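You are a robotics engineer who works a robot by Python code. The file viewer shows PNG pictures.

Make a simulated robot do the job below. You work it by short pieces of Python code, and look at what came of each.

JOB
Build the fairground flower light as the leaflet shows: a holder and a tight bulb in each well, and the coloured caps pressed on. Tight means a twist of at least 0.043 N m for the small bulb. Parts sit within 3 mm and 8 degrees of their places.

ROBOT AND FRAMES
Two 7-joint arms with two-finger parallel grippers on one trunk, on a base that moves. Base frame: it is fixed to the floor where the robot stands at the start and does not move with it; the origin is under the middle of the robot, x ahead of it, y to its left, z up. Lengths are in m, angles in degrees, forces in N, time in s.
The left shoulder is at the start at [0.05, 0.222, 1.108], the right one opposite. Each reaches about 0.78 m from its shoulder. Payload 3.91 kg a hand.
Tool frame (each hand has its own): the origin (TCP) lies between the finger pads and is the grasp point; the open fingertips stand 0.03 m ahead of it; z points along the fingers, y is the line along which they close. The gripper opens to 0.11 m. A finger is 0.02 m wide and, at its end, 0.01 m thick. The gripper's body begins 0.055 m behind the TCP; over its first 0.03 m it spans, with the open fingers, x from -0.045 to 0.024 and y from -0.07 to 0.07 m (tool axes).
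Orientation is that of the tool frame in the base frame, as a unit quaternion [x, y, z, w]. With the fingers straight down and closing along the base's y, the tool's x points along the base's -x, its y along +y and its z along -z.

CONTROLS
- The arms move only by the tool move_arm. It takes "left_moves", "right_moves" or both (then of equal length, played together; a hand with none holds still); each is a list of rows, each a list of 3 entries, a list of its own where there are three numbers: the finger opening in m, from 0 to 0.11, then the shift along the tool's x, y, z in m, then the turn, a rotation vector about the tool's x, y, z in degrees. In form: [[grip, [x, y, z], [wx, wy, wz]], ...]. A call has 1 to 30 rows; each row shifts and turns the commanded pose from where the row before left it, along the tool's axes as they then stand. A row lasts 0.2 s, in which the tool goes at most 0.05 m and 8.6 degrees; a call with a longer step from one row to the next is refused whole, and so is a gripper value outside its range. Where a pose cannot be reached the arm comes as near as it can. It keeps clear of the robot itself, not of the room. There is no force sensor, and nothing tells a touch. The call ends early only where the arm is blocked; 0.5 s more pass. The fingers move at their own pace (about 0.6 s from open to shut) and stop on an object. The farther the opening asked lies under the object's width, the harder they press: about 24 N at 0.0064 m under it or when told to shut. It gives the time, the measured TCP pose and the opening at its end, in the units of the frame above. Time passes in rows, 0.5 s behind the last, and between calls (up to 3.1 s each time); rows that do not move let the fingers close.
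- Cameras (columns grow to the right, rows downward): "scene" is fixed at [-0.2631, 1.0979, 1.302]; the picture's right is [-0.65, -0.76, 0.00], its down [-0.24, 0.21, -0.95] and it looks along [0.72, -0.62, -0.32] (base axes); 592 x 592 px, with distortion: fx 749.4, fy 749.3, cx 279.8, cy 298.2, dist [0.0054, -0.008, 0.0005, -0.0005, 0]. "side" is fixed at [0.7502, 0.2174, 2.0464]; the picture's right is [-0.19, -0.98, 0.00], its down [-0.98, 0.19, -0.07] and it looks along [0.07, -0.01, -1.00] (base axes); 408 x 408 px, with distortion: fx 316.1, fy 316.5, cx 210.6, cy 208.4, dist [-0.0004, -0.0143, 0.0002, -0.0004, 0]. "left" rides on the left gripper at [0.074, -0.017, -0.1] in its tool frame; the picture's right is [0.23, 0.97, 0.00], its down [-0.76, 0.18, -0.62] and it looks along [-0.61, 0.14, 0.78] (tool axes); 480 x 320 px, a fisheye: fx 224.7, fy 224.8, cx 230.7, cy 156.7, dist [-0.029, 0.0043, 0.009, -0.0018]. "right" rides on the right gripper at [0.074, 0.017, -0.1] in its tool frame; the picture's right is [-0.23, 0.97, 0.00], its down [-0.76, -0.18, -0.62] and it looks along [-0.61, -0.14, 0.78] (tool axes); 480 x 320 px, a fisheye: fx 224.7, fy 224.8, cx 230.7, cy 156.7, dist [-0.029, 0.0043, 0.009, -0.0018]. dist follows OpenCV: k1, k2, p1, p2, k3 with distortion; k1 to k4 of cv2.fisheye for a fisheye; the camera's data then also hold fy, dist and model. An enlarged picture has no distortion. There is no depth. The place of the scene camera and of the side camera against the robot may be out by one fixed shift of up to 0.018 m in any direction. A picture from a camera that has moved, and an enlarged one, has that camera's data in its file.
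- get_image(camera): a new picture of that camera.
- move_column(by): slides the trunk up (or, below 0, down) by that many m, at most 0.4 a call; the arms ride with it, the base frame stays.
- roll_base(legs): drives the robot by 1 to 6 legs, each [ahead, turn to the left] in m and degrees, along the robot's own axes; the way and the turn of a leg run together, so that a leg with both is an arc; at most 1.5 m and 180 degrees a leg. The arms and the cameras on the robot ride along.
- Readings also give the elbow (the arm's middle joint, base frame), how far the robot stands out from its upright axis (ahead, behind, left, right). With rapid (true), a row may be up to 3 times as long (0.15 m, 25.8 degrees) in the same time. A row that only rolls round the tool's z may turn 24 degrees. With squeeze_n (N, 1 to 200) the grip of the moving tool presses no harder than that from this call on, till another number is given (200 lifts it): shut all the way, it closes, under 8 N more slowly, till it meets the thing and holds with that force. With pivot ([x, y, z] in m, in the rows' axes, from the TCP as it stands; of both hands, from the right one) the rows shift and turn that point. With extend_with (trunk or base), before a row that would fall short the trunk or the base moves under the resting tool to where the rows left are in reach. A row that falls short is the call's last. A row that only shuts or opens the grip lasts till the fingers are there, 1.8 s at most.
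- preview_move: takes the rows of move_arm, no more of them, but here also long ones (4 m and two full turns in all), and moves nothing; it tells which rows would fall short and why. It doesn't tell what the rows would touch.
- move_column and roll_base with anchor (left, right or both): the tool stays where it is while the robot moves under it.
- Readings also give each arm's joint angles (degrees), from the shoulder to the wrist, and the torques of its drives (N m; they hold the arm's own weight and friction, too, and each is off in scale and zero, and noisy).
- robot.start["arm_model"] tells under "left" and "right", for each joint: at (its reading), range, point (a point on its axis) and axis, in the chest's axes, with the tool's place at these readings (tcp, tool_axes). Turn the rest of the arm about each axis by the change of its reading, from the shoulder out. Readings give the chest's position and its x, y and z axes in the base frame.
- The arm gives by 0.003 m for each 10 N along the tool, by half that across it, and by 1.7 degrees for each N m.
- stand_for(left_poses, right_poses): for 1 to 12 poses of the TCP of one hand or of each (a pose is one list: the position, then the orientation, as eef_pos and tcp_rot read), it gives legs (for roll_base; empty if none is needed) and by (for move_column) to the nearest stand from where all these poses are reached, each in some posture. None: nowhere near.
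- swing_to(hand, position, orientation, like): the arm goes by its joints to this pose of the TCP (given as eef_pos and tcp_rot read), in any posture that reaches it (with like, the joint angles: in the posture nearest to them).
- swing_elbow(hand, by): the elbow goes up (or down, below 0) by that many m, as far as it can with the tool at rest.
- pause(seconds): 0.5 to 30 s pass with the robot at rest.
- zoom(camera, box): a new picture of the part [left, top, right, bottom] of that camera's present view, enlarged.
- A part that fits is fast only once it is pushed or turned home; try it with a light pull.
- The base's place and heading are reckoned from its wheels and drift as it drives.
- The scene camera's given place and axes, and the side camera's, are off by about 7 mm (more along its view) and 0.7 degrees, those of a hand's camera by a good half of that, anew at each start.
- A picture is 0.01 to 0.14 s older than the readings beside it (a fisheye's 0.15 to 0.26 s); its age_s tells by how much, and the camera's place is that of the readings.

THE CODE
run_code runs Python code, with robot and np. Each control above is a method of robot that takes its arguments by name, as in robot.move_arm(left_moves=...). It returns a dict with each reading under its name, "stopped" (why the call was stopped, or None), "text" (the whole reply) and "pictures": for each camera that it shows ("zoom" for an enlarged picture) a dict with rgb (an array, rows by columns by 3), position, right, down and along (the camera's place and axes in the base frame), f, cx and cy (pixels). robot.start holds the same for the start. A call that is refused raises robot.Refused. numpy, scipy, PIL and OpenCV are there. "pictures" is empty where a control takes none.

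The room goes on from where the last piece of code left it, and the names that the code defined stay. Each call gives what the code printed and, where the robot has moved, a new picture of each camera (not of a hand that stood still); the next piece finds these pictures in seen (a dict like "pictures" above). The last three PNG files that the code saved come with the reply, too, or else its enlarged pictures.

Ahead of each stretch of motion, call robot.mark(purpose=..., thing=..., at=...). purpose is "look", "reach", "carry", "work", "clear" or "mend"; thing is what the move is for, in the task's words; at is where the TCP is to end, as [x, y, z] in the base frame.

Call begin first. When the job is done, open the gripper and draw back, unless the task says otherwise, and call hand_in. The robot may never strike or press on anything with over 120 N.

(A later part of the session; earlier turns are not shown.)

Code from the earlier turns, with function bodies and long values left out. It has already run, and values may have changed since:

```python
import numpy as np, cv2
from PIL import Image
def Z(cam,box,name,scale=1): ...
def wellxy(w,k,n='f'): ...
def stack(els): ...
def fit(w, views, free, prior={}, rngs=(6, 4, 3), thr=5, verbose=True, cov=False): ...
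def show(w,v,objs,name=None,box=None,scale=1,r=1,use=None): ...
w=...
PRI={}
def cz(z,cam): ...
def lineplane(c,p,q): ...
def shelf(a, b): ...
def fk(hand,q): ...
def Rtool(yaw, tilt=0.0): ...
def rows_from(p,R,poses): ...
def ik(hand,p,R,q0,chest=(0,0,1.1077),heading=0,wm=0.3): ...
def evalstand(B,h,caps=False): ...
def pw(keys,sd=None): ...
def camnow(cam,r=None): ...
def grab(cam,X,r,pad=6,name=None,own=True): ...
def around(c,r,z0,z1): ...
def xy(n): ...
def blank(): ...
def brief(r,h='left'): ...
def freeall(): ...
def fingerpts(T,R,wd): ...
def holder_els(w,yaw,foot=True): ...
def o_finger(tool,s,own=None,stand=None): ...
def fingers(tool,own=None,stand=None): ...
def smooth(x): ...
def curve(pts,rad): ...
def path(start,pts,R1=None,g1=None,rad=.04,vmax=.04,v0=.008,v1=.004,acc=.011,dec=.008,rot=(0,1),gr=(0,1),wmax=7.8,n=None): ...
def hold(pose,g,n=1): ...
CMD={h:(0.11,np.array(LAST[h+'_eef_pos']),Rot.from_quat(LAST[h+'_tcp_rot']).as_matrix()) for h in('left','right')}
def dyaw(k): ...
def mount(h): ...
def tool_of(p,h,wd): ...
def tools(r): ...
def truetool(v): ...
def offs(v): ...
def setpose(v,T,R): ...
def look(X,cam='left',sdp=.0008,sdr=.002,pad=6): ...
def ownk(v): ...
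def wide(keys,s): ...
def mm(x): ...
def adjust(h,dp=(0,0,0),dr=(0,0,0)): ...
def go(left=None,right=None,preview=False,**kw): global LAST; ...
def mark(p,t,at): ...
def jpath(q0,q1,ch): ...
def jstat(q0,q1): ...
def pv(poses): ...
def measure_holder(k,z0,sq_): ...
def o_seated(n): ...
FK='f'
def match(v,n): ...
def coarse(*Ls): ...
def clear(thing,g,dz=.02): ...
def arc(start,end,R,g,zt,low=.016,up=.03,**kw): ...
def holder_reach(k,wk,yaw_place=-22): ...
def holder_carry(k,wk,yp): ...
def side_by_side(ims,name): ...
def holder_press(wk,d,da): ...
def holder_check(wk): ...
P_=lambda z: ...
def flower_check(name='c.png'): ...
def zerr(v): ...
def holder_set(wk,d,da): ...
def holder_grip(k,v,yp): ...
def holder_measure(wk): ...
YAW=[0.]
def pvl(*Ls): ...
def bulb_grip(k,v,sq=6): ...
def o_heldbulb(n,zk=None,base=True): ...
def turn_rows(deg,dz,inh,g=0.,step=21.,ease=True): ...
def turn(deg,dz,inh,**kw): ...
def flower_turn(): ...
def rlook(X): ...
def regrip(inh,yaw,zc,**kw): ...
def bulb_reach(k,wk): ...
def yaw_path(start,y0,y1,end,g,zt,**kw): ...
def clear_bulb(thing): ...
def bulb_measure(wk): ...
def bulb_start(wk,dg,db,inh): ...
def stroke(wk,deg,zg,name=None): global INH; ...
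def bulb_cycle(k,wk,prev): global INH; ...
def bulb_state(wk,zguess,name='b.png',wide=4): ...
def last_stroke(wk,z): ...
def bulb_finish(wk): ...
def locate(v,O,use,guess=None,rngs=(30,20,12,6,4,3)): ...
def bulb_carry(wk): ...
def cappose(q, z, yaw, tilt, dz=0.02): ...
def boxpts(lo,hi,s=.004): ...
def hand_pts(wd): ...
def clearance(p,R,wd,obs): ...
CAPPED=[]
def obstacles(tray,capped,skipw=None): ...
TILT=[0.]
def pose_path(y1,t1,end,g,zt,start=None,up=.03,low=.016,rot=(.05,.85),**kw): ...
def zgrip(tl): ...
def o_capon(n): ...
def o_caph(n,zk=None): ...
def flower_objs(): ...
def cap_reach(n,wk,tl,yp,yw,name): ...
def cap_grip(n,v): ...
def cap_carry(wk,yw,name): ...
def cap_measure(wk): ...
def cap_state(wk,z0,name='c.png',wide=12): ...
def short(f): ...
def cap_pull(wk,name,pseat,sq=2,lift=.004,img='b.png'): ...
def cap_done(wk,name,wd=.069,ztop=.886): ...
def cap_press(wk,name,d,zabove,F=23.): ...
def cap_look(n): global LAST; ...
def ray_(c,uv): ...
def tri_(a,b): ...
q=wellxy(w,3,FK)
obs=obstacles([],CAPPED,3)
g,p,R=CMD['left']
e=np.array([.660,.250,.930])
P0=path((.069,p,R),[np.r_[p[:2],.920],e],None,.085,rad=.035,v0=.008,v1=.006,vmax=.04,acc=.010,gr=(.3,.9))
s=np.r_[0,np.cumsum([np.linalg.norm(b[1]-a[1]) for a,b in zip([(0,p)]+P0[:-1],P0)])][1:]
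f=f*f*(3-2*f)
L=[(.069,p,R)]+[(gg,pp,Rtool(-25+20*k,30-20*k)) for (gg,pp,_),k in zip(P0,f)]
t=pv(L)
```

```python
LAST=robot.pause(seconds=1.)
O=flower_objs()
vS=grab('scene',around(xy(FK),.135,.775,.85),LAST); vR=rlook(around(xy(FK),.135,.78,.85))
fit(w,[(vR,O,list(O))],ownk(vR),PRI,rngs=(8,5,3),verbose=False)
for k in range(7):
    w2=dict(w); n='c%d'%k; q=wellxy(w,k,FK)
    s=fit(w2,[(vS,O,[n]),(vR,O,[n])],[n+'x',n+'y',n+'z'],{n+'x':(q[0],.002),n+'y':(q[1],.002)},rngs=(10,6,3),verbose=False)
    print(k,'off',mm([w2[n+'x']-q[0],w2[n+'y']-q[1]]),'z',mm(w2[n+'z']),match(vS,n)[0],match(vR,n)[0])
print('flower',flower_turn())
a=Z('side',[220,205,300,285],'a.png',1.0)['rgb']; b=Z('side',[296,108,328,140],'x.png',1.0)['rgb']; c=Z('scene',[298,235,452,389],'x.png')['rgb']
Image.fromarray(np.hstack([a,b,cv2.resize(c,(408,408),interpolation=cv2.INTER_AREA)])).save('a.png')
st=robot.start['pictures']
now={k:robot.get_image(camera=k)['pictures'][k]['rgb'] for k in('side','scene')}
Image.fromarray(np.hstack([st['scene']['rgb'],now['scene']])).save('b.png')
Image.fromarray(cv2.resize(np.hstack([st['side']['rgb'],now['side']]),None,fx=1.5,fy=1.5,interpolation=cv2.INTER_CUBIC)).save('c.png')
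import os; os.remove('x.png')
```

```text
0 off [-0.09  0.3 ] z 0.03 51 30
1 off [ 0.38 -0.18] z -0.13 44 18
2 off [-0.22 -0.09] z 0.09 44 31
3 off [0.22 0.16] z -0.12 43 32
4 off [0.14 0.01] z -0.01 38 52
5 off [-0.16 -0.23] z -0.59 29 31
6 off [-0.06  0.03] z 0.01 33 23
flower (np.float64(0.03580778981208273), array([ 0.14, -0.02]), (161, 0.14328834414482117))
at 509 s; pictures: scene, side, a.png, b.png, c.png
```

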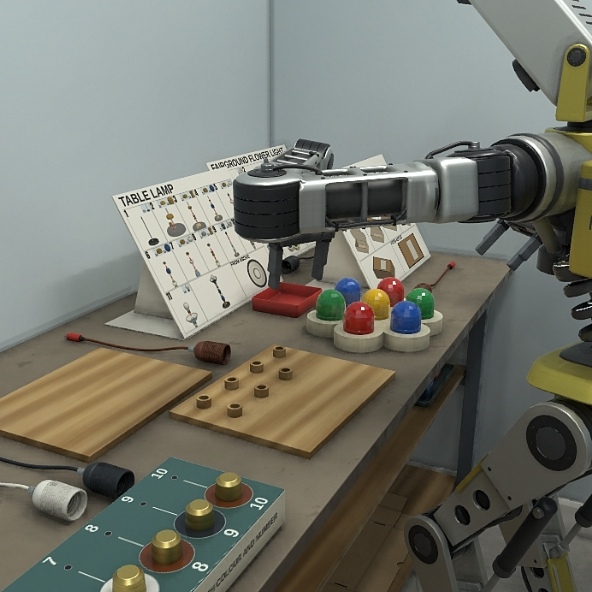

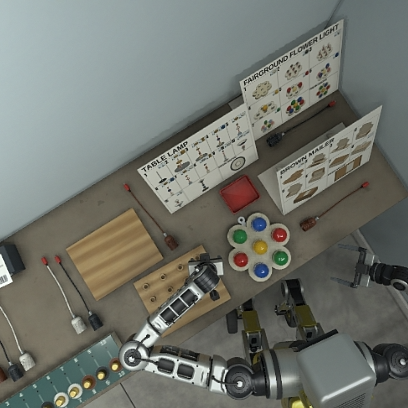

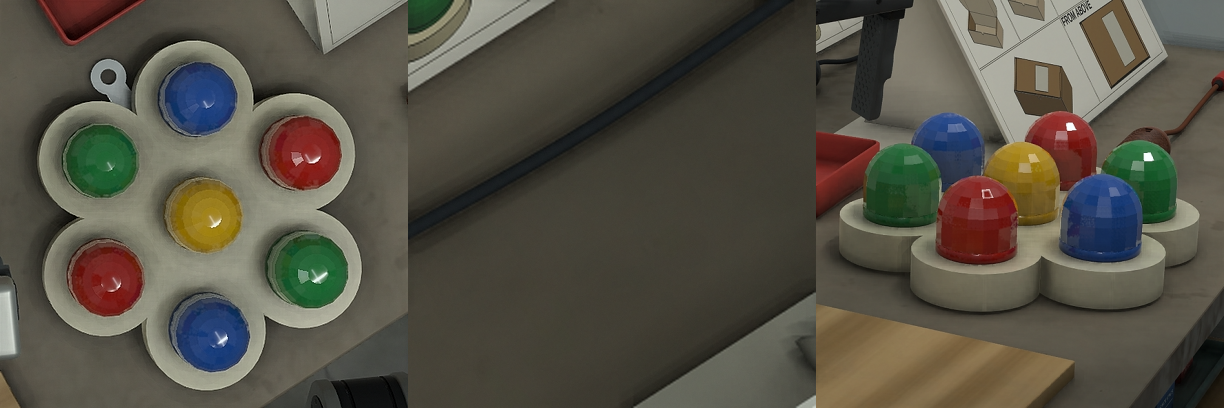

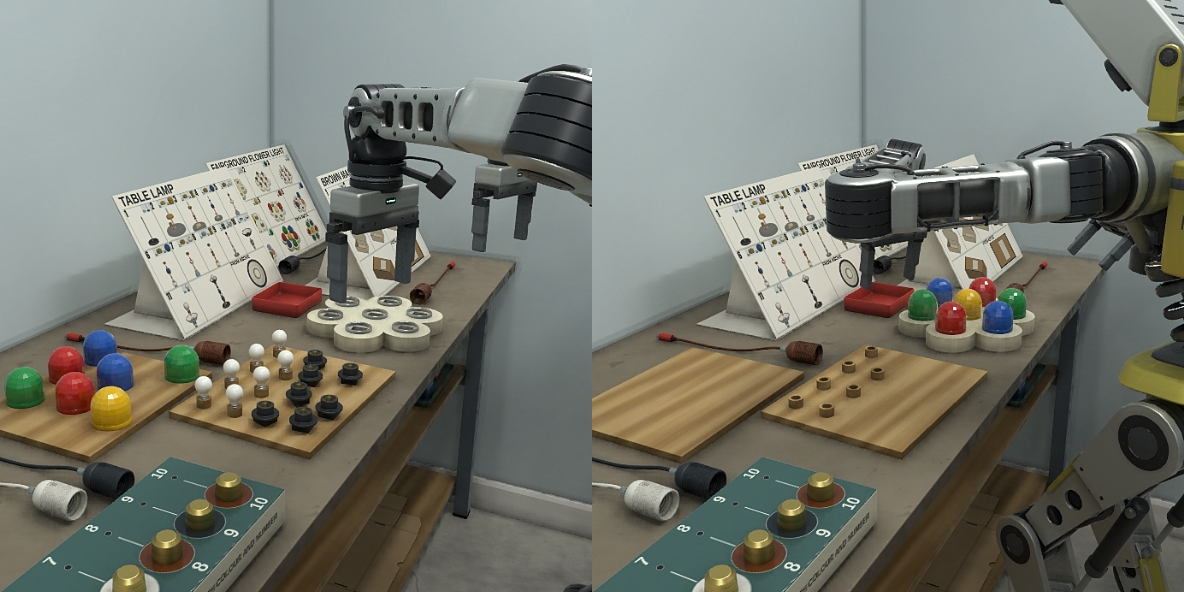

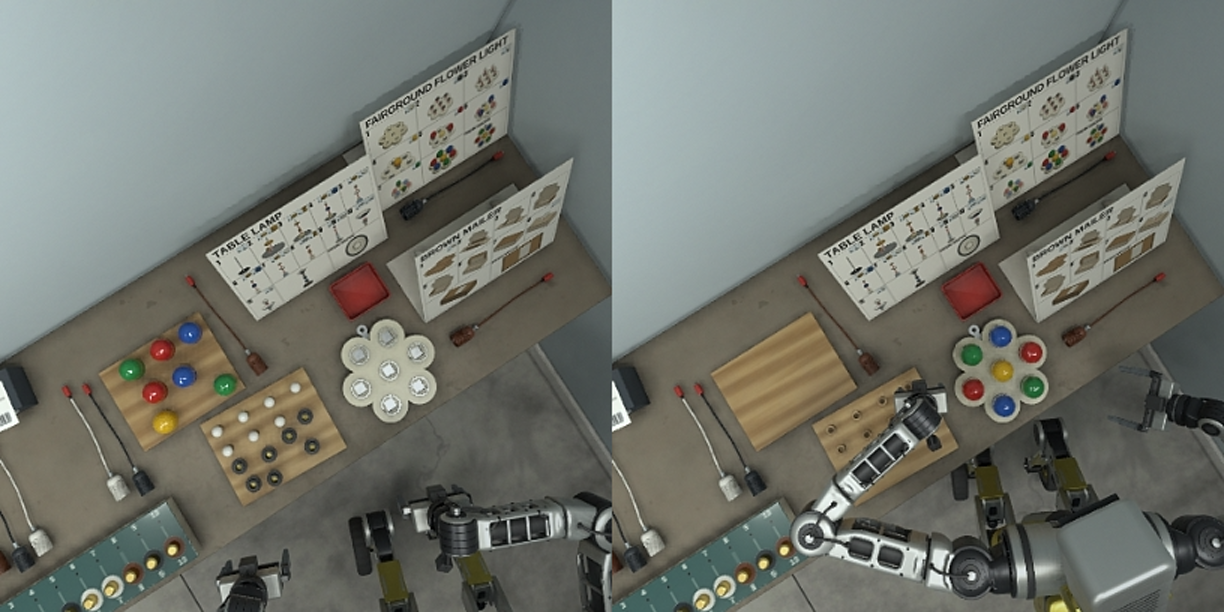

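Request:
hand_in()

```text
Handed in.
```

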